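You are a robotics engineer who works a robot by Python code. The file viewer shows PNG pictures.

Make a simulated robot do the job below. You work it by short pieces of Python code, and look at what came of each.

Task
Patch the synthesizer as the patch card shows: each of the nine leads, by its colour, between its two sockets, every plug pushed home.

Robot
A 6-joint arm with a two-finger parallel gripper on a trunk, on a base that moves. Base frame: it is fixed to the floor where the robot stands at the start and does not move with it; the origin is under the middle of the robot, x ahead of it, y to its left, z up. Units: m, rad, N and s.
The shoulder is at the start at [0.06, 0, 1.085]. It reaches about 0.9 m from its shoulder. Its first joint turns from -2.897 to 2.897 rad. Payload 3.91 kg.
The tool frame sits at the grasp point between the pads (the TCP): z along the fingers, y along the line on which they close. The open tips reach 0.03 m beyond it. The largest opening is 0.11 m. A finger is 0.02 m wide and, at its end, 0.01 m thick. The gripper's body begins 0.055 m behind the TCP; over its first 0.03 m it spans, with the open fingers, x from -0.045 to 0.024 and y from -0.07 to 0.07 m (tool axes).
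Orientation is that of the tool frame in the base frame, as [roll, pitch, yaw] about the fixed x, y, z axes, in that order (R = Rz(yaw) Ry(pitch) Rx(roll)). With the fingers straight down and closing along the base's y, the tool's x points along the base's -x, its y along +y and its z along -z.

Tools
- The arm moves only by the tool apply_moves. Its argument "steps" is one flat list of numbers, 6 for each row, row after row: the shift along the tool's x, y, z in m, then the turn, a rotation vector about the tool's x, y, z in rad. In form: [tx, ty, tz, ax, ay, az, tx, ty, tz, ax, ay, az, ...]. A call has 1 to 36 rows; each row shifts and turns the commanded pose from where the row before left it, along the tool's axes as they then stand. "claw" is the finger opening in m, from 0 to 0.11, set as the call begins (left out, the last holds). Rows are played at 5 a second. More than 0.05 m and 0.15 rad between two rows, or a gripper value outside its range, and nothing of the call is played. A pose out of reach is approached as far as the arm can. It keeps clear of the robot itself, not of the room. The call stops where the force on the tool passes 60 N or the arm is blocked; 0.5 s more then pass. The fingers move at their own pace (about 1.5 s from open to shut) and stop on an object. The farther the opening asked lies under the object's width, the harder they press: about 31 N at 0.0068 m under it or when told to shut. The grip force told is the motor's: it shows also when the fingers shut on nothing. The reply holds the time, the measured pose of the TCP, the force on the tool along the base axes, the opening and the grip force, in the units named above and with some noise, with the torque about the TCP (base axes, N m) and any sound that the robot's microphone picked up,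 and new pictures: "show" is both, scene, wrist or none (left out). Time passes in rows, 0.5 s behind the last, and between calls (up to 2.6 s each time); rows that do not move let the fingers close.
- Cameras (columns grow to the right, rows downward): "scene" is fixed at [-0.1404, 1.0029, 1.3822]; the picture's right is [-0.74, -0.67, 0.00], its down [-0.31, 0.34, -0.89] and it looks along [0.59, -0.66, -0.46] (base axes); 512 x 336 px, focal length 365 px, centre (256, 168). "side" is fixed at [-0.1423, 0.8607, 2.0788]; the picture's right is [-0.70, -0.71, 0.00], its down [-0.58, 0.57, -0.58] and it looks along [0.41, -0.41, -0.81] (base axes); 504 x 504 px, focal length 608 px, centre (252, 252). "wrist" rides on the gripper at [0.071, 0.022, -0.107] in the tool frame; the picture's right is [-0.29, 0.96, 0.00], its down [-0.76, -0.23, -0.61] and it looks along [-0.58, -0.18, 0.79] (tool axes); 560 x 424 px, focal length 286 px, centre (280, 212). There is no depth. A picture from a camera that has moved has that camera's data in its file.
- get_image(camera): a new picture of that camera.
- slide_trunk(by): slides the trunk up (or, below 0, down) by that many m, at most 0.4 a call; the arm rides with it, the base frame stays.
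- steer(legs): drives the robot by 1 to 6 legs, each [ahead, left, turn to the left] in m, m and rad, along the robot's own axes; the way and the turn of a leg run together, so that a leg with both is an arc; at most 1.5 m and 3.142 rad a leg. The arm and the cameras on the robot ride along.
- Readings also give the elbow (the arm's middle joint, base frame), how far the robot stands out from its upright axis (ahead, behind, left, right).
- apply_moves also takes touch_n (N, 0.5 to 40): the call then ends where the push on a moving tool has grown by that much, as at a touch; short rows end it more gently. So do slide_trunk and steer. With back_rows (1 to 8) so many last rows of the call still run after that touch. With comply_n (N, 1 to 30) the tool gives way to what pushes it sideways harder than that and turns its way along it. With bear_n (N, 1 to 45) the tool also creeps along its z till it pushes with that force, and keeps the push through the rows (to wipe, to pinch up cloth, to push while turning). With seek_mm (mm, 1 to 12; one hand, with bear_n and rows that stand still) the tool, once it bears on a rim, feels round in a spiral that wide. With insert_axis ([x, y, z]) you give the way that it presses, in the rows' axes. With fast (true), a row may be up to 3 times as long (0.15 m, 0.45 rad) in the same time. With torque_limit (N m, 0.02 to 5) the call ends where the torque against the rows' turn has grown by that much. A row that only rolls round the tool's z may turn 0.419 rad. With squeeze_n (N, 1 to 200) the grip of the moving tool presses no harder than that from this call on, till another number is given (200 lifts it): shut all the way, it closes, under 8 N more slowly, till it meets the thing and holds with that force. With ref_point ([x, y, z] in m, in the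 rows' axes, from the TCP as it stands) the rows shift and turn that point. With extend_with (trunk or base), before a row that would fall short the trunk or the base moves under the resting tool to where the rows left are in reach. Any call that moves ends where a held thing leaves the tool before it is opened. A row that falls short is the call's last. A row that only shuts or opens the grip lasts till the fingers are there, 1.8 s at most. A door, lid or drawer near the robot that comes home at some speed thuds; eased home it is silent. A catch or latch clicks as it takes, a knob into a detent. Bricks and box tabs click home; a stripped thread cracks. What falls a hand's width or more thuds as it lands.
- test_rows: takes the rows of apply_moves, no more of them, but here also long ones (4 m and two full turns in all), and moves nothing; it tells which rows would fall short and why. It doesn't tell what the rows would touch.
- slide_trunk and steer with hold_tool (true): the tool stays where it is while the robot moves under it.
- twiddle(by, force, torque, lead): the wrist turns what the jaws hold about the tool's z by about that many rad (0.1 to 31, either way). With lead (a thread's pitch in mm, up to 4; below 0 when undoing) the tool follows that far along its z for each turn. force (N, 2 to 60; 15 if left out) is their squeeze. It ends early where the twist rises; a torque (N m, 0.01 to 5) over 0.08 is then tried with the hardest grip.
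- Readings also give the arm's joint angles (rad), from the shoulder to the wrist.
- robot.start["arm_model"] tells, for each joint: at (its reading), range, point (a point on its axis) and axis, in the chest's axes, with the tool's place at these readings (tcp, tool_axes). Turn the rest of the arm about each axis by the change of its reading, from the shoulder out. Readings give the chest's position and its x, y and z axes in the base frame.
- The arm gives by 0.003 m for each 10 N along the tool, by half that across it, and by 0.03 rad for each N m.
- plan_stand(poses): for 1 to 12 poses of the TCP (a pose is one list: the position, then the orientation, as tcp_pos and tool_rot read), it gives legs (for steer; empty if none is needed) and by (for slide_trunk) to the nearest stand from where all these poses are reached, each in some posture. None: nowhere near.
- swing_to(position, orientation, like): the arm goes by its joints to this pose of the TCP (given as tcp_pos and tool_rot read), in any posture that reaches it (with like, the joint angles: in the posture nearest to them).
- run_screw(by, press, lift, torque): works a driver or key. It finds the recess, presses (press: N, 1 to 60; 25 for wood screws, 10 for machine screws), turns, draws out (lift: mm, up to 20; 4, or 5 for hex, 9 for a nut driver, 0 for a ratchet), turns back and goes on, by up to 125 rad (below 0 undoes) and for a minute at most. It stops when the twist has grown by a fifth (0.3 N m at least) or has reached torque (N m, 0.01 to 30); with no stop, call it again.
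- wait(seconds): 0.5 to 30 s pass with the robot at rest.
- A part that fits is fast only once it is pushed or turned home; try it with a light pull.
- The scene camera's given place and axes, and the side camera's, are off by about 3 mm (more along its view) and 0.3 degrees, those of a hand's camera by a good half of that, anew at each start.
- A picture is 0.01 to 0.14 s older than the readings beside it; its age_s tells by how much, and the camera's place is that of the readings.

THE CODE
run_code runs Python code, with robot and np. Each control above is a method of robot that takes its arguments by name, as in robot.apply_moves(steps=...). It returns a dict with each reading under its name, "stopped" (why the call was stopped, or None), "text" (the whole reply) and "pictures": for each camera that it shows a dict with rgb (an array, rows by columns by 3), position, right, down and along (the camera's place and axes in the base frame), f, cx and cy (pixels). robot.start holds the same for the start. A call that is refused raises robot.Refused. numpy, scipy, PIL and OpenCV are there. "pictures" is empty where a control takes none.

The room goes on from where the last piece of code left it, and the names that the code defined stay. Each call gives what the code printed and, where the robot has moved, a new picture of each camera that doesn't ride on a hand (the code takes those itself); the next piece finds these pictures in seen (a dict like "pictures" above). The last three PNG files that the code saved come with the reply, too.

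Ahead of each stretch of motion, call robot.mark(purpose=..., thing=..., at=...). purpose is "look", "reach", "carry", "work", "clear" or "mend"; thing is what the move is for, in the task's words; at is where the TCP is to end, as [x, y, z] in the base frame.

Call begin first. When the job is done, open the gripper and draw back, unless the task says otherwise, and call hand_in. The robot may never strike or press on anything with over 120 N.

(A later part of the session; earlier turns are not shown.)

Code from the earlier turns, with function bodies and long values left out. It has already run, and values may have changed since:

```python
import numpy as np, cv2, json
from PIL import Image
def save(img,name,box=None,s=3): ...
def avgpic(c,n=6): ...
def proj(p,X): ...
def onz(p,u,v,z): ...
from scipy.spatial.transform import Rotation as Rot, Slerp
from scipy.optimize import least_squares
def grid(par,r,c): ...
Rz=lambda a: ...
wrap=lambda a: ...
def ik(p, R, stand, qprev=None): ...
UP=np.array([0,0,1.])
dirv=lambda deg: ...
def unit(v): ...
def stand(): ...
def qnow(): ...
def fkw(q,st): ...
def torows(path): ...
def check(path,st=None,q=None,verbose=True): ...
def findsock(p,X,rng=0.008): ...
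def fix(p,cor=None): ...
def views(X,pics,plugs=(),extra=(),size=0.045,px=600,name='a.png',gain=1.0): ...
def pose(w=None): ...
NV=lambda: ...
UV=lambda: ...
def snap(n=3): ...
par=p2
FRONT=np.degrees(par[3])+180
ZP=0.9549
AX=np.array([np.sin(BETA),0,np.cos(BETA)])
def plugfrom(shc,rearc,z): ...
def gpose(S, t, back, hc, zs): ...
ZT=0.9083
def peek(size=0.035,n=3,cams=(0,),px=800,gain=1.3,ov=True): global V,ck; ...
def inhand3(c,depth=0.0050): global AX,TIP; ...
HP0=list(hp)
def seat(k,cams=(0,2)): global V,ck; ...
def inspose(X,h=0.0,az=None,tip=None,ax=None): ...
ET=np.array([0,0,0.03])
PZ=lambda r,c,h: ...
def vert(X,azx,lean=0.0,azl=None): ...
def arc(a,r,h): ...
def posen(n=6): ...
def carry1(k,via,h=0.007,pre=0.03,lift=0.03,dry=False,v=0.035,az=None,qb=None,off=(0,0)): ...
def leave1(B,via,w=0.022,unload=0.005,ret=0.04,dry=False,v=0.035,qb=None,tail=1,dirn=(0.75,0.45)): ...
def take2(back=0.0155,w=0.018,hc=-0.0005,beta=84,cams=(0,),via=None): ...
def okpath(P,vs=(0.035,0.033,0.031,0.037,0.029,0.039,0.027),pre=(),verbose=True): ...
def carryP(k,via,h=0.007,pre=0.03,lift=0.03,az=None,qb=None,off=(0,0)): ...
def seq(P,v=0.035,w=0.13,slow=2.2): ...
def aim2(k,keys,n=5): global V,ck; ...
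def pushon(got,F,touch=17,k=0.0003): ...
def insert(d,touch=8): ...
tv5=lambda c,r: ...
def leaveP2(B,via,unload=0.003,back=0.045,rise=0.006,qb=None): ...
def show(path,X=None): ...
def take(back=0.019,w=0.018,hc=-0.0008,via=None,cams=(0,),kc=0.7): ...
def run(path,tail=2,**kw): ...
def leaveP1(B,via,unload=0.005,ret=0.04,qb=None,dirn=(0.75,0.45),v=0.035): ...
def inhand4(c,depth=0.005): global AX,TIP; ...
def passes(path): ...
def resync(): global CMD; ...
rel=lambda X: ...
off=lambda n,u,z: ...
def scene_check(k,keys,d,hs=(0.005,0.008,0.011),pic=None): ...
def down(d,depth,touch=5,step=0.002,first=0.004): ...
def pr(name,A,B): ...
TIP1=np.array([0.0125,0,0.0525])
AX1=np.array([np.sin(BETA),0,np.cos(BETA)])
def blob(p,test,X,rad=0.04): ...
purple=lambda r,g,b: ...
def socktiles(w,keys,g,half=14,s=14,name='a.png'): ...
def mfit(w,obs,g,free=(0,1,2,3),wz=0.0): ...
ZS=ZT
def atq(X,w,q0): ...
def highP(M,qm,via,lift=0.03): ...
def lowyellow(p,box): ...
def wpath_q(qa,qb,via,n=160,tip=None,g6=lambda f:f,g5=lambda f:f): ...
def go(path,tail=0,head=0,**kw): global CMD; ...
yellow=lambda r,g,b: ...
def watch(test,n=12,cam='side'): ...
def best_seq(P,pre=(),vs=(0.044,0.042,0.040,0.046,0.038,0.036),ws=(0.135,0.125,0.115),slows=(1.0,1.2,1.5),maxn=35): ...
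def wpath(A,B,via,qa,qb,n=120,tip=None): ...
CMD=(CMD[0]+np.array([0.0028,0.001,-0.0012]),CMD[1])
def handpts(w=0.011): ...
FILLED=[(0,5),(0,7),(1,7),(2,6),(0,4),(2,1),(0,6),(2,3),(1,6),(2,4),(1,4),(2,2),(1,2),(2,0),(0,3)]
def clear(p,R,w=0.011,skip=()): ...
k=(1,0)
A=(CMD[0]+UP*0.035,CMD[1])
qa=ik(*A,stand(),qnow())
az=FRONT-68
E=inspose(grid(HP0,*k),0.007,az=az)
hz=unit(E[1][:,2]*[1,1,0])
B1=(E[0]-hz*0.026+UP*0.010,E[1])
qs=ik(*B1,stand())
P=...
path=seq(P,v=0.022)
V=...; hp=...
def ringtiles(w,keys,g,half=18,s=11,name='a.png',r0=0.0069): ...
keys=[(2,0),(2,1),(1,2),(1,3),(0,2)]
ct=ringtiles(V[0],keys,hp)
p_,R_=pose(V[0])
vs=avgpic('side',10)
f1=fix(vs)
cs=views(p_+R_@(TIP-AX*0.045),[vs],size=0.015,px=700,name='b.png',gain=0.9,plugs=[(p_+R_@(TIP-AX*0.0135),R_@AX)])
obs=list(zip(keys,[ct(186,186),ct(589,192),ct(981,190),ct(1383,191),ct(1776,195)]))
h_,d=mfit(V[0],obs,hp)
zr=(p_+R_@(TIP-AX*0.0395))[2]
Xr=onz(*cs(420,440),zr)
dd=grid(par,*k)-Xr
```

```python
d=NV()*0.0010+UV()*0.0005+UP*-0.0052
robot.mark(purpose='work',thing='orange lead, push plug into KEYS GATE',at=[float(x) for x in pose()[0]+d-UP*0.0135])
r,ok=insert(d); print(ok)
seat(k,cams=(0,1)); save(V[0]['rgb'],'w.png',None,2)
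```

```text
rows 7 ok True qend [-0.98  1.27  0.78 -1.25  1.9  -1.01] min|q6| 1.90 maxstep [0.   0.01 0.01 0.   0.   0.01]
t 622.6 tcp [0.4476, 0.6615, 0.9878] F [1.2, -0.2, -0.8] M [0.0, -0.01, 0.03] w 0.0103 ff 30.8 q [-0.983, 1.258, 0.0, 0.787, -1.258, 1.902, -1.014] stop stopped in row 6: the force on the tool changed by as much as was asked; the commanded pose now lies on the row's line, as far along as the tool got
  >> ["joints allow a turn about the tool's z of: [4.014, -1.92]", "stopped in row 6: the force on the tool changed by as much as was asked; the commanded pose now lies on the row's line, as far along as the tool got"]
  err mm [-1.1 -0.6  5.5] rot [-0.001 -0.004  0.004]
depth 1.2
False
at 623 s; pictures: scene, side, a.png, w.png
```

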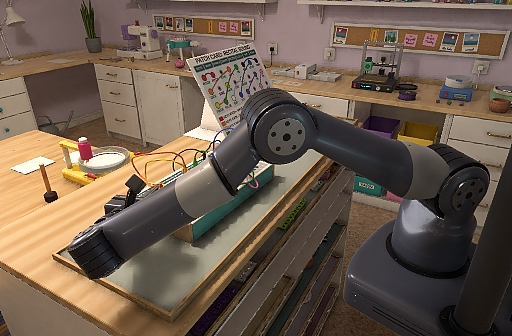

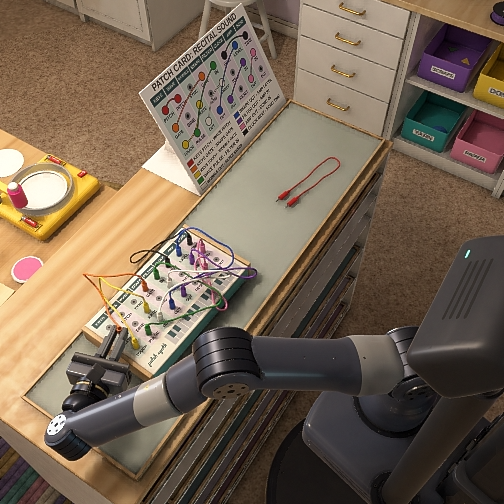

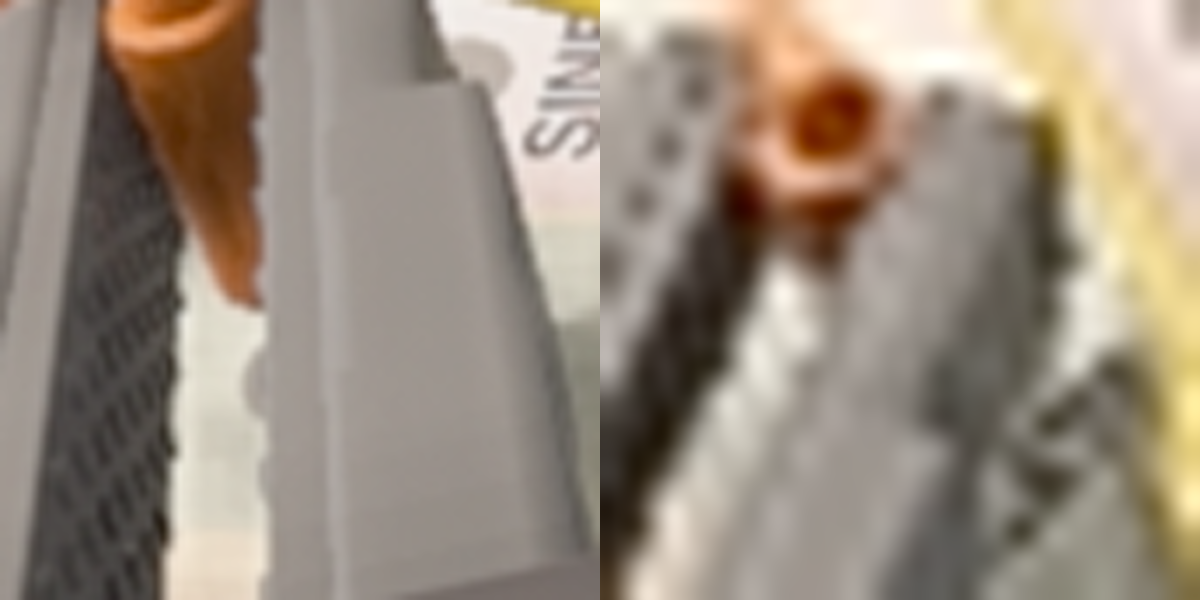

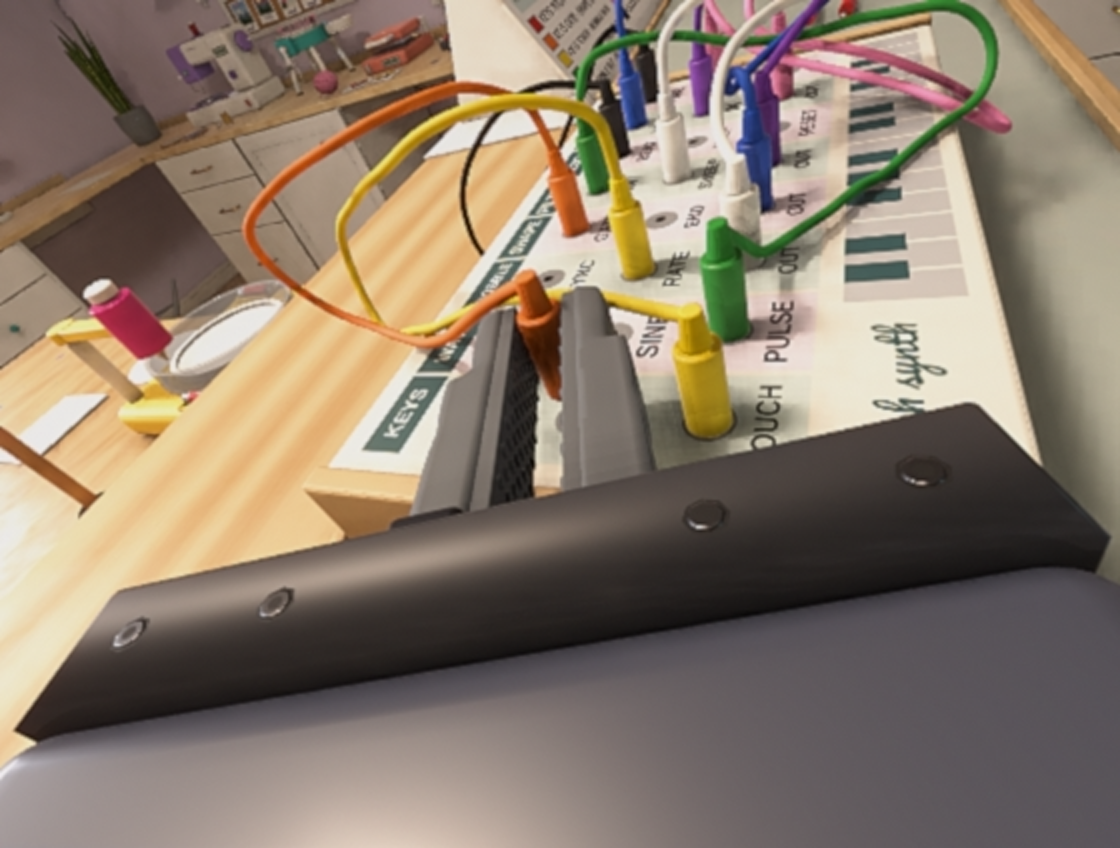

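```python
V=snap(5); hp=list(h_)
keys=[(2,0),(2,1),(1,2),(1,3),(1,0)]
ct=ringtiles(V[0],keys,hp)
p_,R_=pose(V[0]); dd=grid(hp,*k)-(p_+R_@TIP); print(np.round([dd@NV()*1e3,dd@UV()*1e3,dd[2]*1e3],2))
vs=avgpic('side',10)
cs=views(p_+R_@(TIP-AX*0.045),[vs],size=0.015,px=700,name='b.png',gain=0.9,plugs=[(p_+R_@(TIP-AX*0.0135),R_@AX)])
```

```text
[1.11 0.6  1.14]
at 623 s; pictures: a.png, b.png
```

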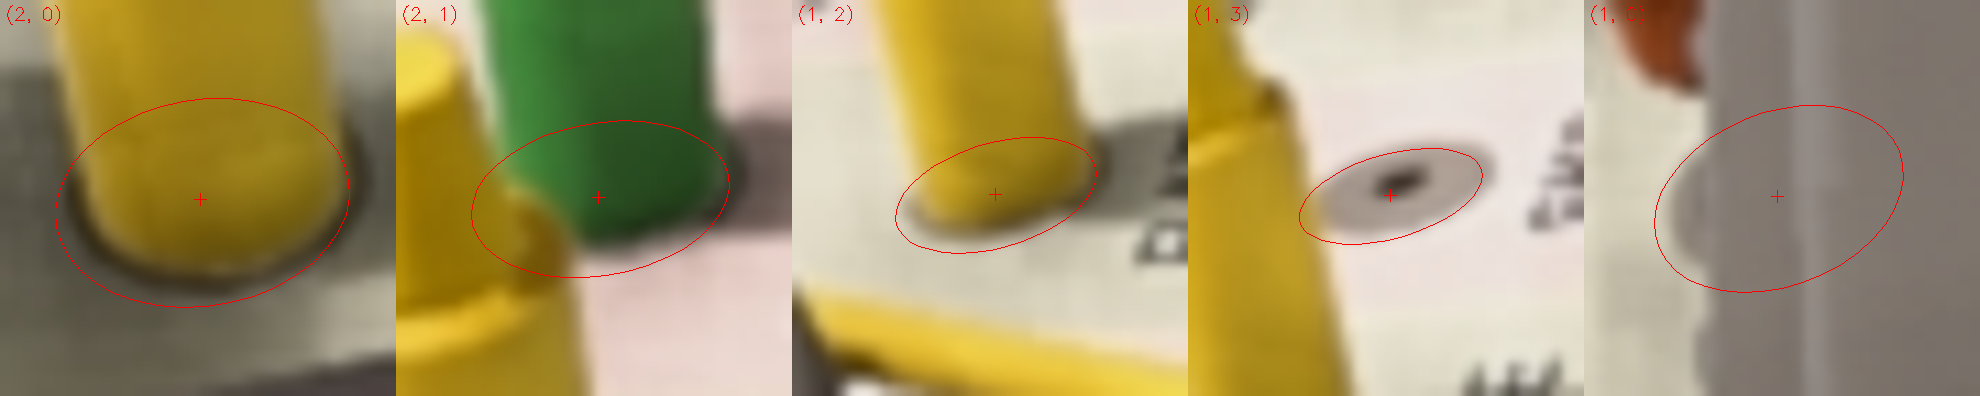

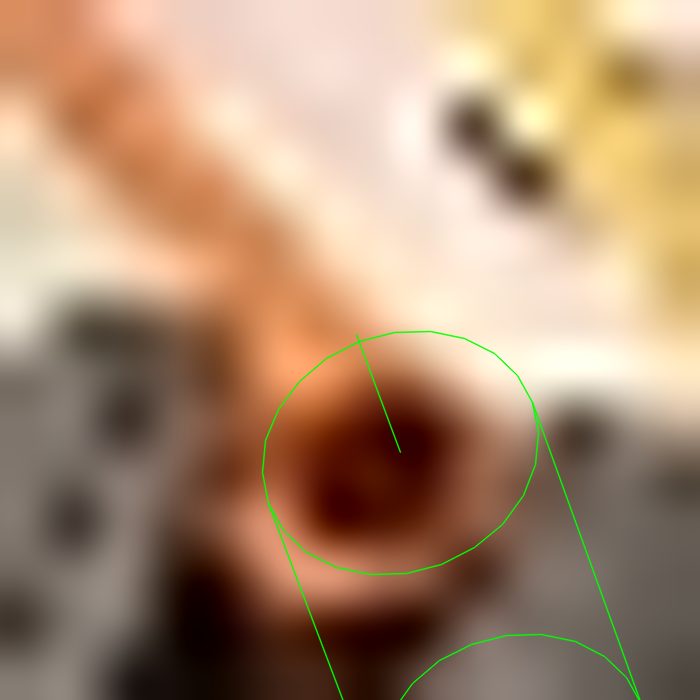

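```python
obs=list(zip(keys,[ct(216,186),ct(615,186),ct(1008,185),ct(1403,189),ct(1794,184)]))
h_,d=mfit(V[0],obs,hp); mfit(V[0],obs[:4],hp,free=(0,1,3))
for zr in ((ZP+0.0395),(ZP+0.038)):
    Xr=onz(*cs(385,480),zr); dd=grid(par,*k)-Xr; print('side: hole-plug',np.round([dd@NV()*1e3,dd@UV()*1e3],2))
print(np.round([(R_@AX)@NV(),(R_@AX)@UV()],3))
```

```text
[0.4836 0.5073 0.9545 0.1665] [ 0.1  0.  -0.1  0.1  0.1  0.  -0.  -0.1  0.  -0. ] hole-tip [ 0.47 -0.39  1.1 ] right -0.18
[0.4836 0.5074 0.9545 0.1665] [ 0.1  0.  -0.1  0.   0.1  0.  -0.  -0.1] hole-tip [ 0.45 -0.35  1.14] right -0.19
side: hole-plug [ 2.21 -0.46]
side: hole-plug [ 1.45 -0.03]
[ 0.004 -0.002]
at 623 s; pictures: none, as the robot has not moved
```

```python
z0=pose()[0][2]; p0,R0=CMD; dl=NV()*0.001+UV()*-0.0003
path=[CMD,(p0+dl,R0)]+[(p0+dl-UP*z,R0) for z in (0.002,0.004,0.006,0.008)]
r=go(path,tail=0,touch_n=11); got=z0-pose()[0][2]+0.001; print('depth',got*1e3)
if got>0.004:
    F=np.array(r['contact_force'])*[1,1,0]; r,ok=pushon(got,F*(np.linalg.norm(F)>1.5),k=0.00025); print(ok)
seat(k,cams=(0,1)); save(V[0]['rgb'],'w.png',None,2)
```

```text
rows 5 ok True qend [-0.98  1.27  0.79 -1.26  1.9  -1.  ] min|q6| 1.90 maxstep [0. 0. 0. 0. 0. 0.]
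t 623.9 tcp [0.4464, 0.6597, 0.9792] F [2.5, -2.2, 4.3] M [-0.21, -0.13, -0.01] w 0.0103 ff 31.1 q [-0.983, 1.276, 0.0, 0.777, -1.26, 1.904, -1.005] stop None
  >> ["joints allow a turn about the tool's z of: [4.014, -1.92]"]
  err mm [-1.   1.3  1.1] rot [-0.002 -0.005 -0.004]
depth 7.862537867239783
rows 7 ok True qend [-0.98  1.3   0.78 -1.25  1.89 -0.99] min|q6| 1.89 maxstep [0.   0.   0.01 0.   0.01 0.  ]
t 625.6 tcp [0.4472, 0.661, 0.9729] F [0.0, -0.2, 21.6] M [-0.41, -0.2, 0.02] w 0.0103 ff 31.3 q [-0.983, 1.293, 0.0, 0.77, -1.265, 1.904, -0.995] stop None
  >> ["joints allow a turn about the tool's z of: [4.014, -1.92]", 'heard: snap']
  err mm [-1.5  1.9  7.5] rot [-0.009 -0.013 -0.001]
depth 13.6
True
at 626 s; pictures: scene, side, a.png, w.png
```

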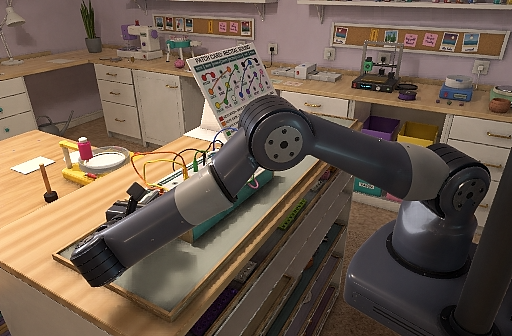

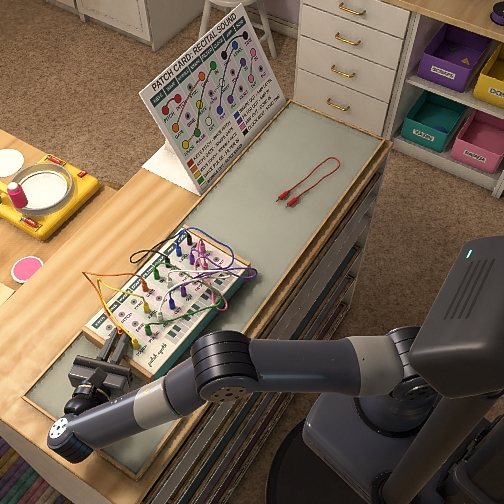

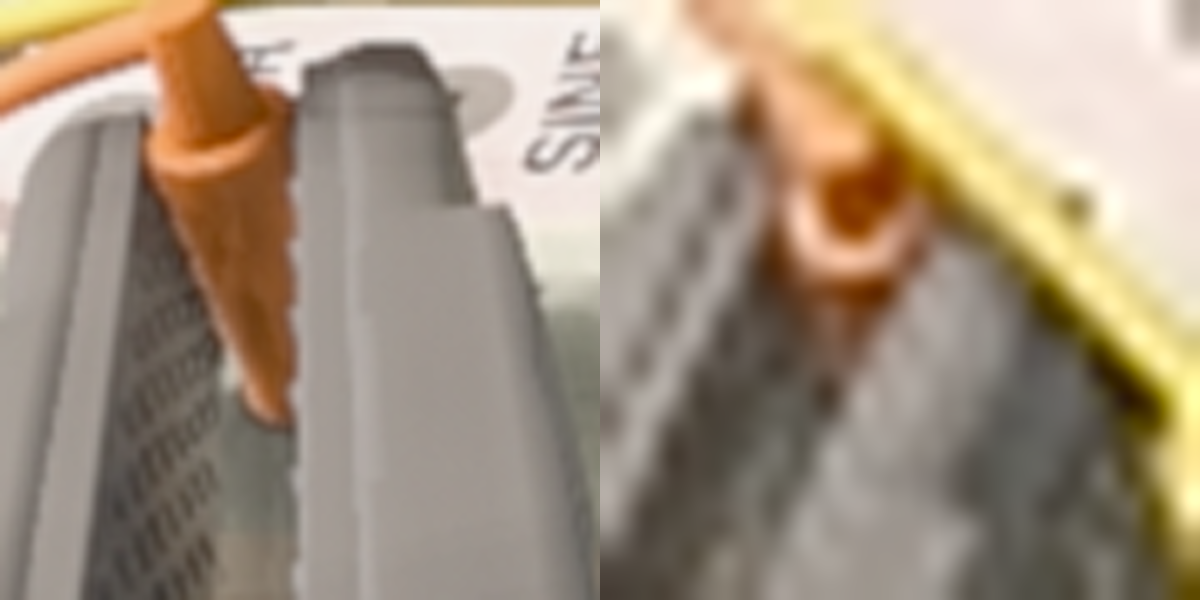

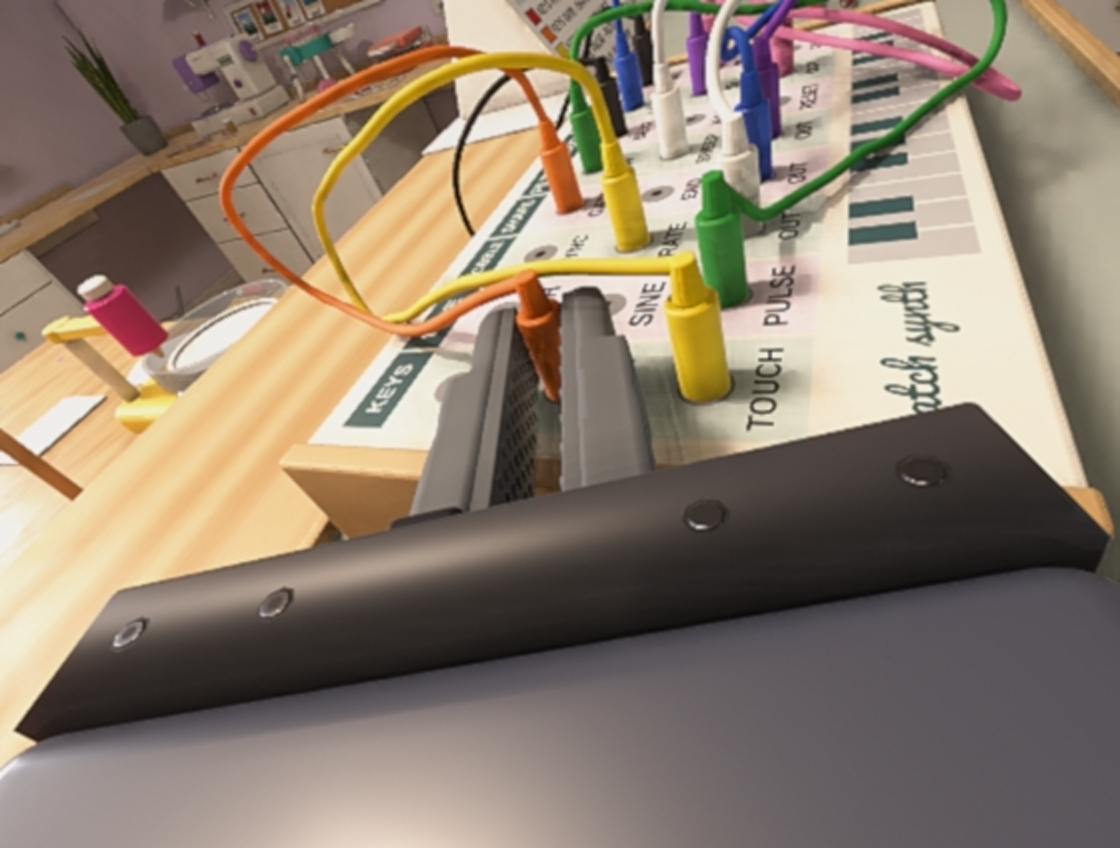

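```python
FILLED+=[(1,0)]
V=snap(5); ck=views(np.array([0.50,0.105,ZT+0.005]),V[1:2],size=0.045,px=750,name='a.png',gain=1.0)
S=np.array([0.486,0.116,ZT+0.0052]); t=dirv(90); st_=stand()
B=gpose(S,t,0.034,0.027,ZT); qs=ik(*B,st_); print(qnow(),[np.round(q,2) for q in qs])
p0,R0=CMD; p1=p0+UP*0.0068; hz=unit(R0[:,2]*[1,1,0]); A=(p1-hz*0.022+UP*0.006,R0); qa=ik(*A,st_,qnow()); print(qa)
via=[PZ(1.4,-0.9,0.15),PZ(1.5,1.5,0.27),np.array([0.52,0.30,1.20]),np.array([0.49,0.09,1.10])]
BOOST=0.0
P=[(p1+(A[0]-p1)*f,R0) for f in np.linspace(0,1,8)[:-1]]+wpath(A,B,via,qa,qs[1],tip=ET)
path=[CMD,(p0+UP*0.004,R0),(p1,R0)]+seq(P,v=0.042,w=0.14,slow=1.6); print(len(path)); show(path); print([clear(*x,w=0.02,skip=[(1,0)]) for x in path])
```

```text
[-0.983  1.293  0.77  -1.265  1.904 -0.995] [array([0.7 , 1.19, 0.68, 0.69, 1.88, 0.88]), array([ 0.7 ,  1.19,  0.68, -2.46, -1.88, -2.26])]
[-1.0124  1.3037  0.7167 -1.2524  1.9356 -1.0334]
33
rows 32 ok True qend [ 0.7   1.19  0.68 -2.46 -1.88 -2.26] min|q6| 0.01 maxstep [0.14 0.14 0.14 0.08 0.21 0.08]
[[ 1.29  1.29  1.3   1.12  0.91  0.67  0.4   0.16  0.05  0.02  0.03  0.12  0.3   0.56  0.81  1.05  1.19]
 [-1.26 -1.26 -1.25 -1.32 -1.41 -1.5  -1.63 -1.78 -1.86 -1.86 -1.87 -1.95 -2.07 -2.2  -2.31 -2.4  -2.46]
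 [ 1.9   1.9   1.93  1.75  1.53  1.27  0.93  0.53  0.21 -0.01 -0.25 -0.54 -0.87 -1.21 -1.49 -1.74 -1.88]
 [-1.   -1.   -1.03 -1.11 -1.19 -1.29 -1.42 -1.58 -1.66 -1.66 -1.66 -1.74 -1.87 -2.   -2.11 -2.21 -2.26]]
[[1.0, 0.2, 8.1], [1.0, 0.2, 14.9], [1.2, -0.3, 20.3], [1.2, -0.4, 52.1], [1.3, -0.3, 87.0], [1.3, 0.2, 124.5], [1.4, 1.2, 164.2], [1.4, 3.0, 195.6], [1.5, 4.7, 206.7], [1.5, 6.1, 206.9], [1.6, 7.6, 200.7], [1.8, 9.4, 183.2], [2.0, 11.3, 151.9], [2.3, 12.9, 108.2], [2.5, 13.9, 62.6], [2.6, 14.4, 16.4], [2.7, 14.4, -11.7]]
body low [-27, -20, -15, 15, 53, 97, 143, 177, 191, 197, 195, 185, 164, 127, 82, 35, 5]
every row is in reach
[[0, 19, 7], [1, 23, 7], [3, 25, 7], [3, 25, 7], [9, 31, 9], [23, 45, 9], [38, 60, 9], [45, 78, 24], [61, 98, 42], [76, 119, 60], [93, 141, 75], [116, 163, 92], [138, 186, 111], [159, 206, 128], [172, 220, 141], [180, 227, 148], [187, 234, 151], [190, 238, 156], [190, 238, 153], [189, 236, 151], [185, 233, 150], [179, 227, 148], [172, 216, 153], [172, 203, 165], [177, 186, 183], [187, 166, 201], [198, 144, 219], [207, 122, 235], [215, 99, 250], [221, 77, 262], [227, 54, 272], [231, 35, 276], [232, 27, 276]]
at 626 s; pictures: scene, side, a.png
```

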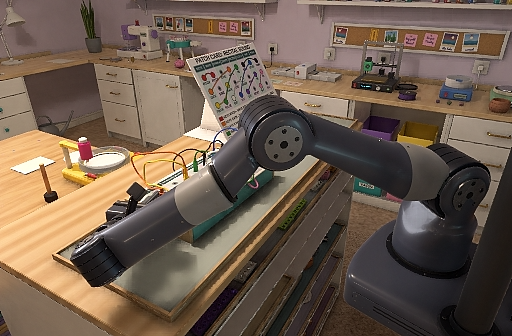

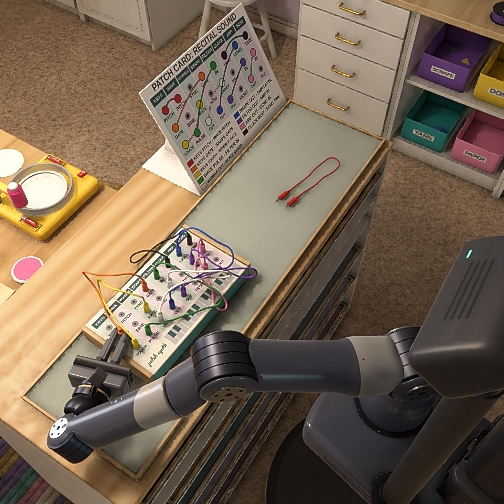

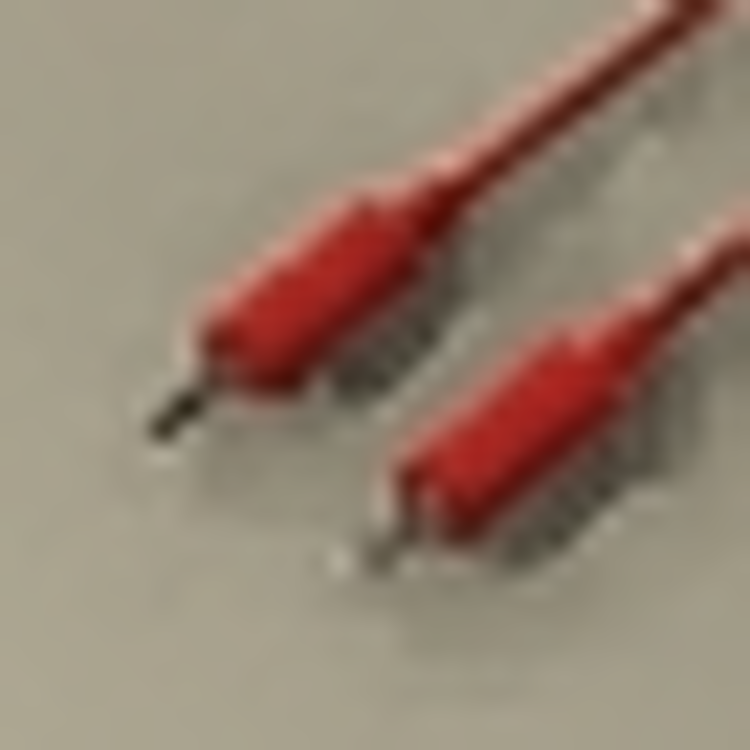

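```python
S,t=plugfrom(ck(437,503),ck(592,372),ZT+0.0052); t=dirv(90); S=S+np.array([0.001,-0.001,0])
B=gpose(S,t,0.034,0.028,ZT); qs=ik(*B,st_)
P=[(p1+(A[0]-p1)*f,R0) for f in np.linspace(0,1,8)[:-1]]+wpath(A,B,via,qa,qs[1],tip=ET)
for sl in (2.2,2.1,2.0,1.9):
    path=[CMD,(p0+UP*0.004,R0),(p1,R0)]+seq(P,v=0.042,w=0.14,slow=sl)
    if len(path)<=36 and passes(path): break
print(sl,len(path),np.round(check(path)[:,4],2))
robot.mark(purpose='reach',thing='red lead, first plug',at=[float(x) for x in B[0]])
r=run(path,tail=1,claw=0.019)
peek(gain=1.0,cams=(0,1),px=750)
```

```text
S [0.4849 0.1139 0.9135] az 91.8 len 26.5
rows 33 ok True qend [ 0.71  1.19  0.66 -2.46 -1.89 -2.26] min|q6| 0.03 maxstep [0.14 0.14 0.14 0.08 0.21 0.08]
1.9 34 [ 1.9   1.89  1.9   1.9   1.93  1.85  1.75  1.64  1.53  1.41  1.27  1.12  0.94  0.73  0.53  0.36  0.23  0.13  0.03 -0.06 -0.15 -0.26 -0.4  -0.55 -0.71 -0.88
 -1.05 -1.21 -1.36 -1.5  -1.63 -1.75 -1.85 -1.89]
Traceback (most recent call last):
  File "code274", line 9, in <module>
    r=run(path,tail=1,claw=0.019)
  File "code154", line 5, in run
    assert 'every row is in reach' in r['text'], r['text']
           ^^^^^^^^^^^^^^^^^^^^^^^^^^^^^^^^^^^^
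AssertionError: would fall short: row 19 (row 19: the arm can't take that pose from this posture; short by 0.019 m and 0.035 rad; another posture of the arm reaches the last pose; with extend_with the robot looks for a place from which the rows are in reach)
at 626 s; pictures: scene, side
```

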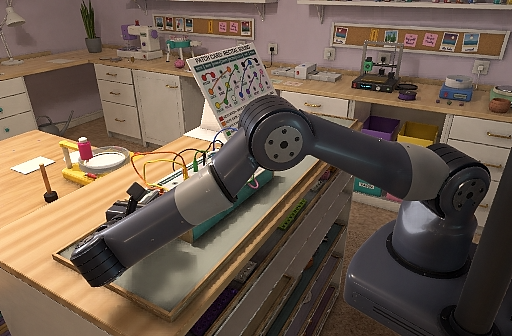

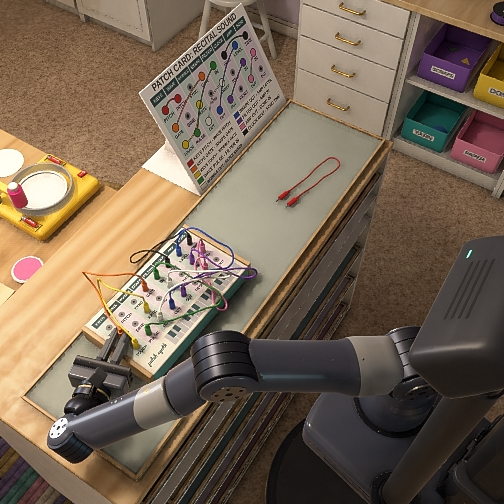

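```python
via=[PZ(1.2,-0.9,0.16),PZ(1.0,1.5,0.25),np.array([0.52,0.30,1.19]),np.array([0.49,0.09,1.10])]
P=[(p1+(A[0]-p1)*f,R0) for f in np.linspace(0,1,8)[:-1]]+wpath(A,B,via,qa,qs[0],tip=ET)
path=[CMD,(p0+UP*0.004,R0),(p1,R0)]+seq(P,v=0.04,w=0.13); print(len(path)); show(path); print([clear(*x,w=0.02,skip=[(1,0)]) for x in path[::2]])
G=gpose(S,t,0.019,0,ZT); qg=ik(*G,st_)[0]
_T,_A=TIP,AX; TIP,AX=TIP1,AX1
for da in (0,-20,-85):
    E=inspose(grid(HP0,0,1),0.008,az=FRONT+da); print(da,np.round(ik(*E,st_)[0],2),np.round(ik(E[0]+UP*0.06,E[1],st_)[0],2),clear(E[0]-UP*0.0215,E[1]))
Rm=inspose(np.zeros(3),0,az=FRONT+5)[1]; Rm=Rot.from_rotvec(dirv(14+90)*-np.radians(36)).as_matrix()@Rm
M=(np.array([0.43,0.735,1.30])-Rm@TIP,Rm); qm=ik(*M,st_)[0]; print(qg,qm)
Pc=wpath_q(qg,qm,[np.array([0.49,0.1,1.4]),np.array([0.49,0.2,1.55]),np.array([0.48,0.6,1.53]),np.array([0.44,0.72,1.41])],n=16)
print(np.round([R.T@-UP for p,R in Pc],1).T); print(np.round([p+R@TIP for p,R in Pc],2).T)
TIP,AX=_T,_A
```

```text
39
rows 38 ok True qend [0.71 1.19 0.66 0.69 1.89 0.88] min|q6| 1.89 maxstep [0.08 0.06 0.05 0.06 0.03 0.06]
[[ 1.29  1.29  1.3   1.21  1.1   1.    0.91  0.82  0.75  0.7   0.67  0.66  0.67  0.7   0.75  0.82  0.9   1.    1.12  1.19]
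 [-1.26 -1.26 -1.25 -1.14 -1.03 -0.9  -0.77 -0.64 -0.52 -0.4  -0.29 -0.18 -0.07  0.04  0.14  0.26  0.37  0.49  0.61  0.69]
 [ 1.9   1.9   1.93  1.93  1.93  1.93  1.93  1.92  1.92  1.92  1.91  1.91  1.91  1.91  1.9   1.9   1.9   1.9   1.89  1.89]
 [-1.   -1.   -1.03 -0.93 -0.81 -0.69 -0.56 -0.43 -0.31 -0.19 -0.08  0.03  0.13  0.24  0.35  0.46  0.57  0.69  0.81  0.88]]
[[1.0, 0.2, 8.1], [1.0, 0.2, 14.9], [1.2, -0.3, 20.0], [1.2, -0.4, 58.2], [1.2, -0.2, 94.8], [1.2, 0.2, 127.9], [1.2, 1.0, 156.0], [1.2, 2.0, 177.3], [1.2, 3.2, 191.4], [1.2, 4.5, 198.6], [1.3, 5.8, 199.6], [1.4, 7.2, 195.4], [1.6, 8.5, 186.2], [1.7, 9.8, 172.2], [1.9, 11.1, 153.1], [2.1, 12.2, 128.4], [2.3, 13.2, 97.8], [2.5, 14.0, 60.8], [2.6, 14.4, 17.8], [2.7, 14.5, -10.7]]
body low [-27, -20, -15, 34, 86, 130, 169, 202, 228, 246, 257, 261, 259, 245, 221, 189, 148, 99, 43, 6]
every row is in reach
[[0, 19, 7], [3, 25, 7], [9, 31, 9], [44, 79, 15], [78, 126, 43], [111, 158, 74], [139, 187, 103], [162, 210, 125], [178, 226, 142], [188, 235, 150], [191, 239, 155], [189, 236, 151], [181, 229, 147], [176, 216, 157], [180, 195, 174], [191, 169, 199], [207, 137, 226], [223, 99, 252], [234, 56, 273], [235, 28, 279]]
0 [-0.64  0.58  1.52 -0.62  0.51  0.95] [-0.64  0.5   1.44 -0.49  0.65  0.79] [3, 51, 13]
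-20 [-0.72  0.66  1.39 -0.75  0.8   1.37] [-0.72  0.58  1.32 -0.66  0.91  1.24] [3, 51, 5]
-85 [-0.74  1.11  0.58 -0.58  1.78  2.04] [-0.74  1.07  0.46 -0.61  1.9   1.95] [3, 51, 10]
[0.6887 1.2001 0.7366 0.6805 1.8189 0.8414] [-1.0702  0.2869  1.2658 -1.185   0.869   1.299 ]
[[-0.8 -0.6 -0.3 -0.1  0.1  0.3  0.4  0.5  0.6  0.6  0.7  0.7  0.8  0.9  0.9  0.9  1. ]
 [-0.  -0.2 -0.3 -0.4 -0.5 -0.6 -0.6 -0.6 -0.6 -0.6 -0.6 -0.5 -0.4 -0.3 -0.2 -0.1  0. ]
 [ 0.6  0.8  0.9  0.9  0.8  0.8  0.7  0.6  0.5  0.5  0.5  0.4  0.4  0.4  0.3  0.3  0.3]]
[[0.49 0.49 0.49 0.49 0.49 0.49 0.48 0.48 0.48 0.47 0.47 0.46 0.45 0.45 0.44 0.43 0.43]
 [0.13 0.12 0.13 0.15 0.19 0.23 0.28 0.34 0.41 0.47 0.53 0.59 0.64 0.68 0.71 0.73 0.73]
 [0.91 1.05 1.17 1.26 1.34 1.39 1.43 1.46 1.47 1.47 1.47 1.45 1.43 1.4  1.37 1.33 1.3 ]]
at 626 s; pictures: scene, side
```

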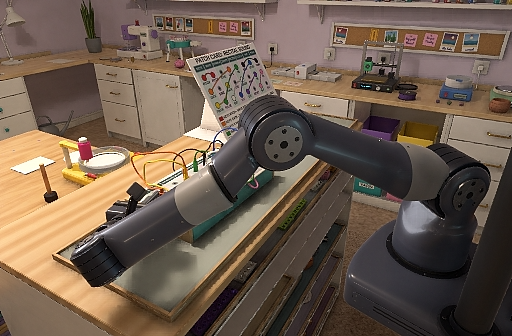

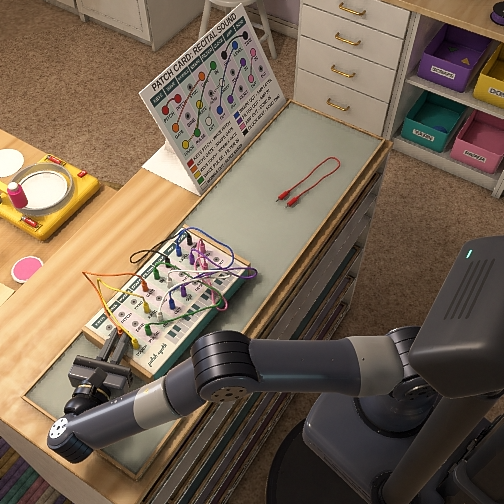

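```python
for w_ in (0.14,0.143,0.146,0.148):
    path=[CMD,(p0+UP*0.004,R0),(p1,R0)]+seq(P,v=0.042,w=w_); rows=torows(path)
    if len(path)<=37 and np.linalg.norm(rows[:,3:],axis=1).max()<0.1495: break
print(w_,len(path),np.linalg.norm(rows[:,3:],axis=1).max())
if len(path)<=37 and passes(path):
    robot.mark(purpose='reach',thing='red lead, first plug',at=[float(x) for x in B[0]])
    r=run(path,tail=36-len(rows) if len(rows)>=35 else 1,claw=0.019)
    peek(gain=1.0,cams=(0,1),px=750)
```

```text
0.14 36 0.13873220466074132
rows 35 ok True qend [0.71 1.19 0.66 0.69 1.89 0.88] min|q6| 1.89 maxstep [0.08 0.06 0.05 0.07 0.04 0.07]
t 633.8 tcp [0.4836, 0.0613, 0.9602] F [-0.6, -0.4, 0.1] M [0.04, 0.0, 0.01] w 0.0193 ff 0.0 q [0.71, 1.182, 0.0, 0.688, 0.684, 1.881, 0.876] stop None
  >> ["joints allow a turn about the tool's z of: [2.094, -3.84]"]
  err mm [-2.4  0.1 -1.9] rot [ 0.     0.002 -0.006]
corner [-33.9   2.3  26.2]
at 634 s; pictures: scene, side, a.png
```

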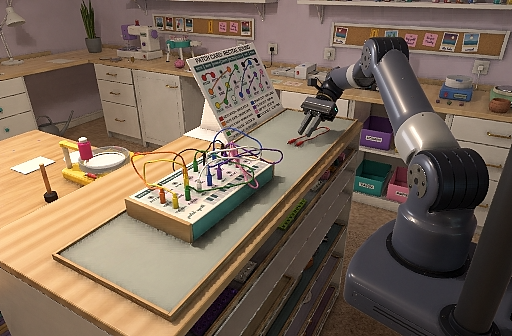

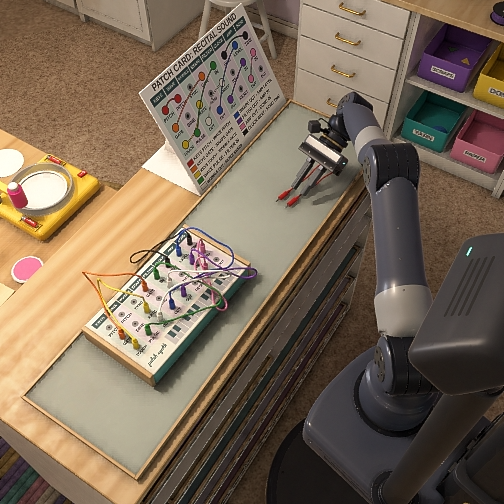

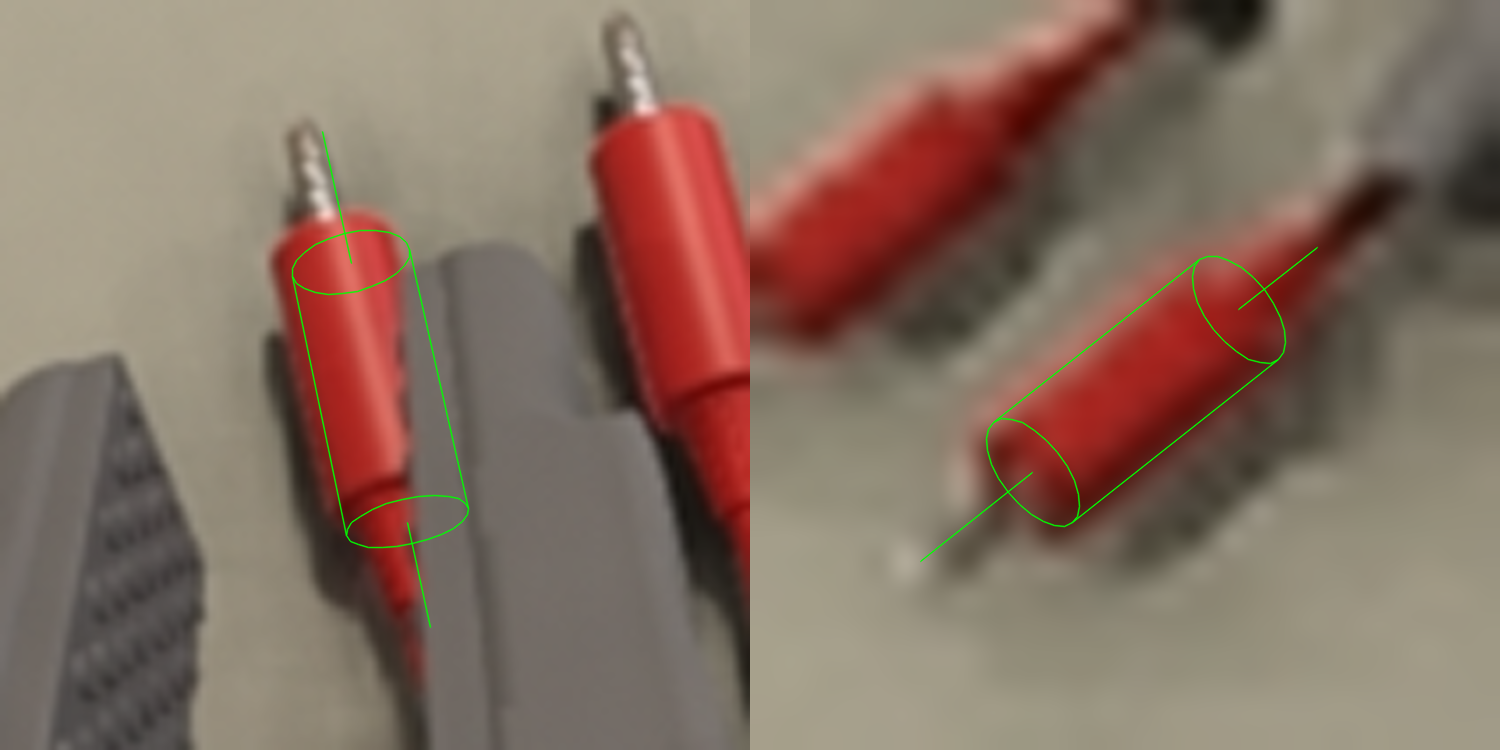

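```python
S,t=plugfrom(ck(334,247),ck(392,503),ZT+0.0052)
robot.mark(purpose='reach',thing='red lead, first plug',at=[float(x) for x in gpose(S,t,0.0195,-0.0008,ZS)[0]])
take(back=0.0195,w=0.018,hc=-0.0008)
```

```text
S [0.4847 0.1149 0.9135] az 90.6 len 25.9
offset [-2.4  0.1 -1.9]
rows 6 ok True qend [0.68 1.2  0.73 0.68 1.83 0.84] min|q6| 1.83 maxstep [0.01 0.01 0.02 0.   0.02 0.01]
t 635.5 tcp [0.4865, 0.0774, 0.9348] F [0.6, -0.1, 3.1] M [0.02, -0.02, 0.05] w 0.0181 ff 0.0 q [0.686, 1.197, 0.0, 0.74, 0.681, 1.82, 0.841] stop None
  >> ["joints allow a turn about the tool's z of: [2.094, -3.84]"]
  err mm [-2.   0.3 -0.1] rot [ 0.002  0.003 -0.007]
t 636.0 tcp [0.487, 0.0777, 0.9348] F [1.1, -0.6, 2.2] M [0.1, -0.06, -0.01] w 0.0101 ff 30.8 q [0.686, 1.199, 0.0, 0.738, 0.682, 1.82, 0.843] stop None
  >> ['mean force: [0.35, -0.01, 2.44]', "joints allow a turn about the tool's z of: [2.094, -3.84]"]
corner [-19.6  -1.1   0.4]
at 636 s; pictures: scene, side, a.png
```

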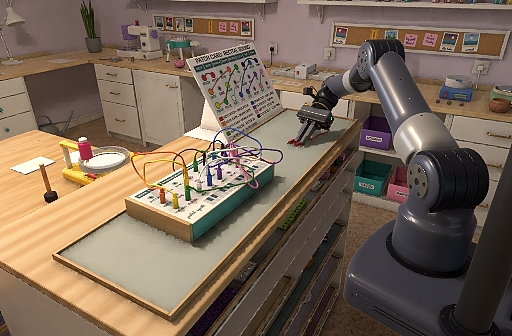

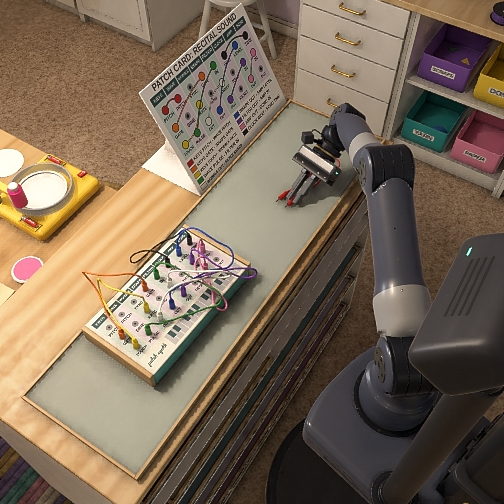

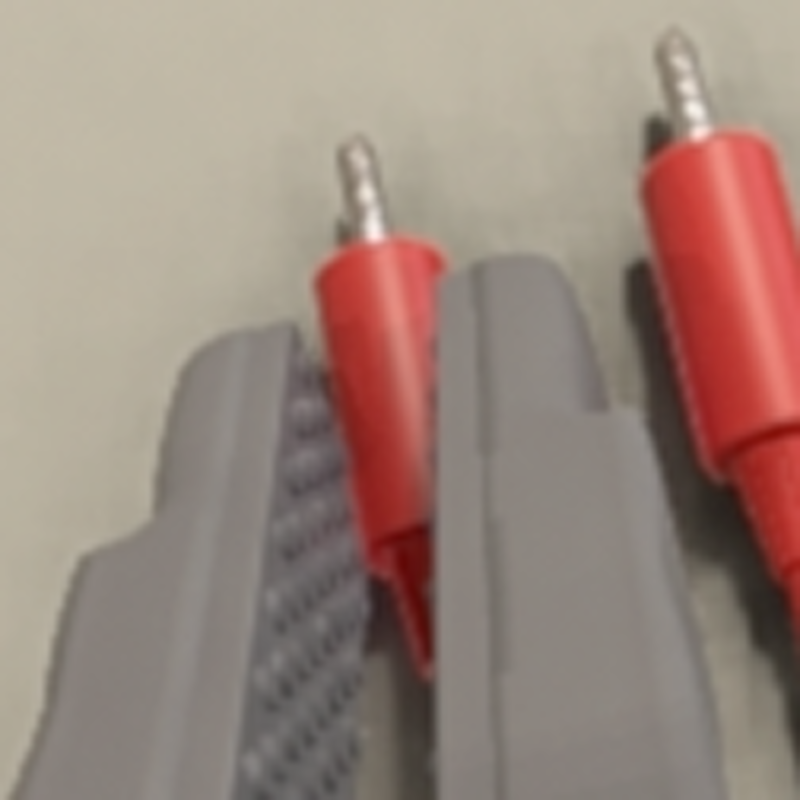

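```python
inhand3(ck(357,141),depth=0.0052); resync(); st_=stand()
Rm=inspose(np.zeros(3),0,az=FRONT)[1]; Rm=Rot.from_rotvec(dirv(9+90)*-np.radians(20)).as_matrix()@Rm
Rm=Rot.from_rotvec(Rm[:,2]*-0.25).as_matrix()@Rm
M=(np.array([0.45,0.735,1.28])-Rm@TIP,Rm); qm=ik(*M,st_)[0]; print(np.round(qm,2),np.round(Rm.T@-UP,2))
A=(CMD[0]+UP*0.03,CMD[1]); qa=ik(*A,st_,qnow())
def bumpP(qa,qb,via,a,n=100):
    A_=fkw(qa,st_); B_=fkw(qb,st_); pts=[A_[0]+A_[1]@TIP]+via+[B_[0]+B_[1]@TIP]; out=[]; q=qa.copy(); err=0
    for f in np.linspace(0,1,n+1):
        Pz=list(pts)
        while len(Pz)>1: Pz=[(1-f)*u+f*v for u,v in zip(Pz[:-1],Pz[1:])]
        w=qa[3:]+(qb[3:]-qa[3:])*f+np.array(a)*np.sin(np.pi*f**0.85)
        s=least_squares(lambda x:(lambda p,R:p+R@TIP-Pz[0])(*fkw(np.concatenate([x,w]),st_)),q[:3]); q=np.concatenate([s.x,w]); out.append(fkw(q,st_)); err=max(err,np.linalg.norm(s.fun))
    return out,err
via=[np.array([0.48,0.08,1.33]),np.array([0.48,0.12,1.55]),np.array([0.48,0.45,1.52]),np.array([0.47,0.66,1.50]),np.array([0.45,0.73,1.40])]
for a in ([0,0,-0.6],[0,0,-1.0],[-0.2,-0.2,-0.9],[-0.3,0,-0.7],[-0.4,-0.3,-0.8]):
    Pc,err=bumpP(qa,qm,via,a,n=12); L=sum((Rot.from_matrix(x[1].T@y[1])).magnitude() for x,y in zip(Pc[:-1],Pc[1:]))
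    print(a,'err %.3f rot %.2f'%(err,L)); print(np.round([R.T@-UP for p,R in Pc],1).T)
```

```text
TIP [14.3 -0.6 52.6] beyond low corner 20.4
resync [ 0.002  0.001 -0.008] [-1.  -0.4 -0.9]
[-1.01  0.43  0.94 -0.79  1.11  0.72] [0.82 0.21 0.53]
[0, 0, -0.6] err 0.000 rot 2.76
[[-0.8 -0.4  0.   0.4  0.6  0.7  0.8  0.8  0.8  0.8  0.8  0.8  0.8]
 [ 0.  -0.4 -0.5 -0.4 -0.3 -0.2 -0.1 -0.1 -0.   0.   0.1  0.1  0.2]
 [ 0.6  0.8  0.9  0.8  0.7  0.6  0.6  0.6  0.5  0.5  0.5  0.5  0.5]]
[0, 0, -1.0] err 0.000 rot 2.94
[[-0.8 -0.4  0.2  0.5  0.7  0.8  0.8  0.8  0.8  0.8  0.8  0.8  0.8]
 [ 0.  -0.4 -0.4 -0.3 -0.1  0.1  0.2  0.2  0.2  0.2  0.2  0.2  0.2]
 [ 0.6  0.8  0.9  0.8  0.7  0.6  0.6  0.6  0.5  0.5  0.5  0.5  0.5]]
[-0.2, -0.2, -0.9] err 0.000 rot 3.08
[[-0.8 -0.3  0.2  0.6  0.8  0.8  0.8  0.8  0.8  0.8  0.8  0.8  0.8]
 [ 0.  -0.4 -0.4 -0.2  0.   0.2  0.3  0.3  0.3  0.3  0.3  0.2  0.2]
 [ 0.6  0.9  0.9  0.8  0.7  0.6  0.5  0.5  0.5  0.5  0.5  0.5  0.5]]
[-0.3, 0, -0.7] err 0.000 rot 2.80
[[-0.8 -0.3  0.2  0.5  0.7  0.8  0.8  0.8  0.8  0.8  0.8  0.8  0.8]
 [ 0.  -0.3 -0.3 -0.2 -0.1  0.1  0.1  0.2  0.2  0.2  0.2  0.2  0.2]
 [ 0.6  0.9  0.9  0.8  0.7  0.6  0.6  0.5  0.5  0.5  0.5  0.5  0.5]]
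[-0.4, -0.3, -0.8] err 0.000 rot 3.24
[[-0.8 -0.2  0.3  0.6  0.8  0.8  0.8  0.8  0.8  0.8  0.9  0.8  0.8]
 [ 0.  -0.3 -0.3 -0.1  0.1  0.2  0.3  0.4  0.4  0.3  0.3  0.2  0.2]
 [ 0.6  0.9  0.9  0.8  0.6  0.5  0.4  0.4  0.4  0.4  0.4  0.5  0.5]]
at 636 s; pictures: none, as the robot has not moved
```

```python
RD=np.diag([-1.,1,-1])
def Rg(tilt,psi):
    # tilt: rotation vector (tool x,y) that takes the tool's z to the gravity direction in the tool frame
    return Rz(psi)@RD@Rot.from_rotvec([-tilt[0],-tilt[1],0]).as_matrix()
def split(R):
    g=R.T@-UP; ax=np.cross([0,0,1.],g); tl=(unit(ax)*np.arccos(g[2]))[:2]; Z=R@Rg(tl,0).T; return tl,np.arctan2(Z[1,0],Z[0,0])
ta,pa=split(A[1]); tm,pm=split(M[1]); print(ta,pa,tm,pm)
def bez(pts,f):
    Pz=[np.array(x,float) for x in pts]
    while len(Pz)>1: Pz=[(1-f)*u+f*v for u,v in zip(Pz[:-1],Pz[1:])]
    return Pz[0]
def tiltP(A,M,via,tv_,dpsi,n=120):
    ta,pa=split(A[1]); tm,pm=split(M[1]); out=[]
    for f in np.linspace(0,1,n+1):
        R=Rg(bez([ta]+tv_+[tm],f),pa+dpsi*f); X=bez([A[0]+A[1]@TIP]+via+[M[0]+M[1]@TIP],f); out.append((X-R@TIP,R))
    return out
for dpsi in (wrap(pm-pa),wrap(pm-pa)+2*np.pi*-np.sign(wrap(pm-pa))):
    Pc=tiltP(A,M,via,[[-0.7,-0.3],[-0.9,0.7]],dpsi,n=12); L=sum((Rot.from_matrix(x[1].T@y[1])).magnitude() for x,y in zip(Pc[:-1],Pc[1:])); print(dpsi,L); print(np.round([R.T@-UP for p,R in Pc],1).T)
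    q=qa.copy(); Qs=[]
    for p,R in Pc:
        q_=ik(p,R,st_,q); Qs.append(q_ if q_ is not None else np.full(6,9.)); q=q if q_ is None else q_
    print(np.round(Qs,2).T)
```

```text
[-0.0012 -0.9095] -1.5695333733827814 [-0.2514  0.9806] 0.40986793849284847
1.9794013118756304 3.4150378067172404
[[-0.8 -0.7 -0.5 -0.4 -0.2 -0.   0.1  0.3  0.4  0.6  0.7  0.8  0.8]
 [ 0.   0.1  0.3  0.4  0.5  0.6  0.6  0.6  0.6  0.5  0.4  0.3  0.2]
 [ 0.6  0.7  0.8  0.8  0.8  0.8  0.8  0.7  0.7  0.6  0.6  0.6  0.5]]
[[ 0.69  9.    9.    9.    9.    9.    9.    9.    9.    9.    9.   -1.06 -1.01]
 [ 1.16  9.    9.    9.    9.    9.    9.    9.    9.    9.    9.    0.71  0.43]
 [ 0.73  9.    9.    9.    9.    9.    9.    9.    9.    9.    9.    0.32  0.94]
 [ 0.69  9.    9.    9.    9.    9.    9.    9.    9.    9.    9.   -0.9  -0.79]
 [ 1.86  9.    9.    9.    9.    9.    9.    9.    9.    9.    9.    1.62  1.11]
 [ 0.88  9.    9.    9.    9.    9.    9.    9.    9.    9.    9.    0.53  0.72]]
-4.303783995303956 4.142492676646267
[[-0.8 -0.7 -0.5 -0.4 -0.2 -0.   0.1  0.3  0.4  0.6  0.7  0.8  0.8]
 [ 0.   0.1  0.3  0.4  0.5  0.6  0.6  0.6  0.6  0.5  0.4  0.3  0.2]
 [ 0.6  0.7  0.8  0.8  0.8  0.8  0.8  0.7  0.7  0.6  0.6  0.6  0.5]]
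[[ 0.69  0.7   0.67  9.    9.    9.    9.    9.    9.   -0.59 -0.78 -0.93 -1.01]
 [ 1.16  0.88  0.86  9.    9.    9.    9.    9.    9.    0.4   0.36  0.38  0.43]
 [ 0.73  0.63  0.18  9.    9.    9.    9.    9.    9.    0.42  0.66  0.82  0.94]
 [ 0.69  0.7   0.78  9.    9.    9.    9.    9.    9.    0.13 -0.2  -0.53 -0.79]
 [ 1.86  2.    2.24  9.    9.    9.    9.    9.    9.    1.45  1.21  1.11  1.11]
 [ 0.88  1.41  2.08  9.    9.    9.    9.    9.    9.   -0.85 -0.36  0.19  0.72]]
at 636 s; pictures: none, as the robot has not moved
```

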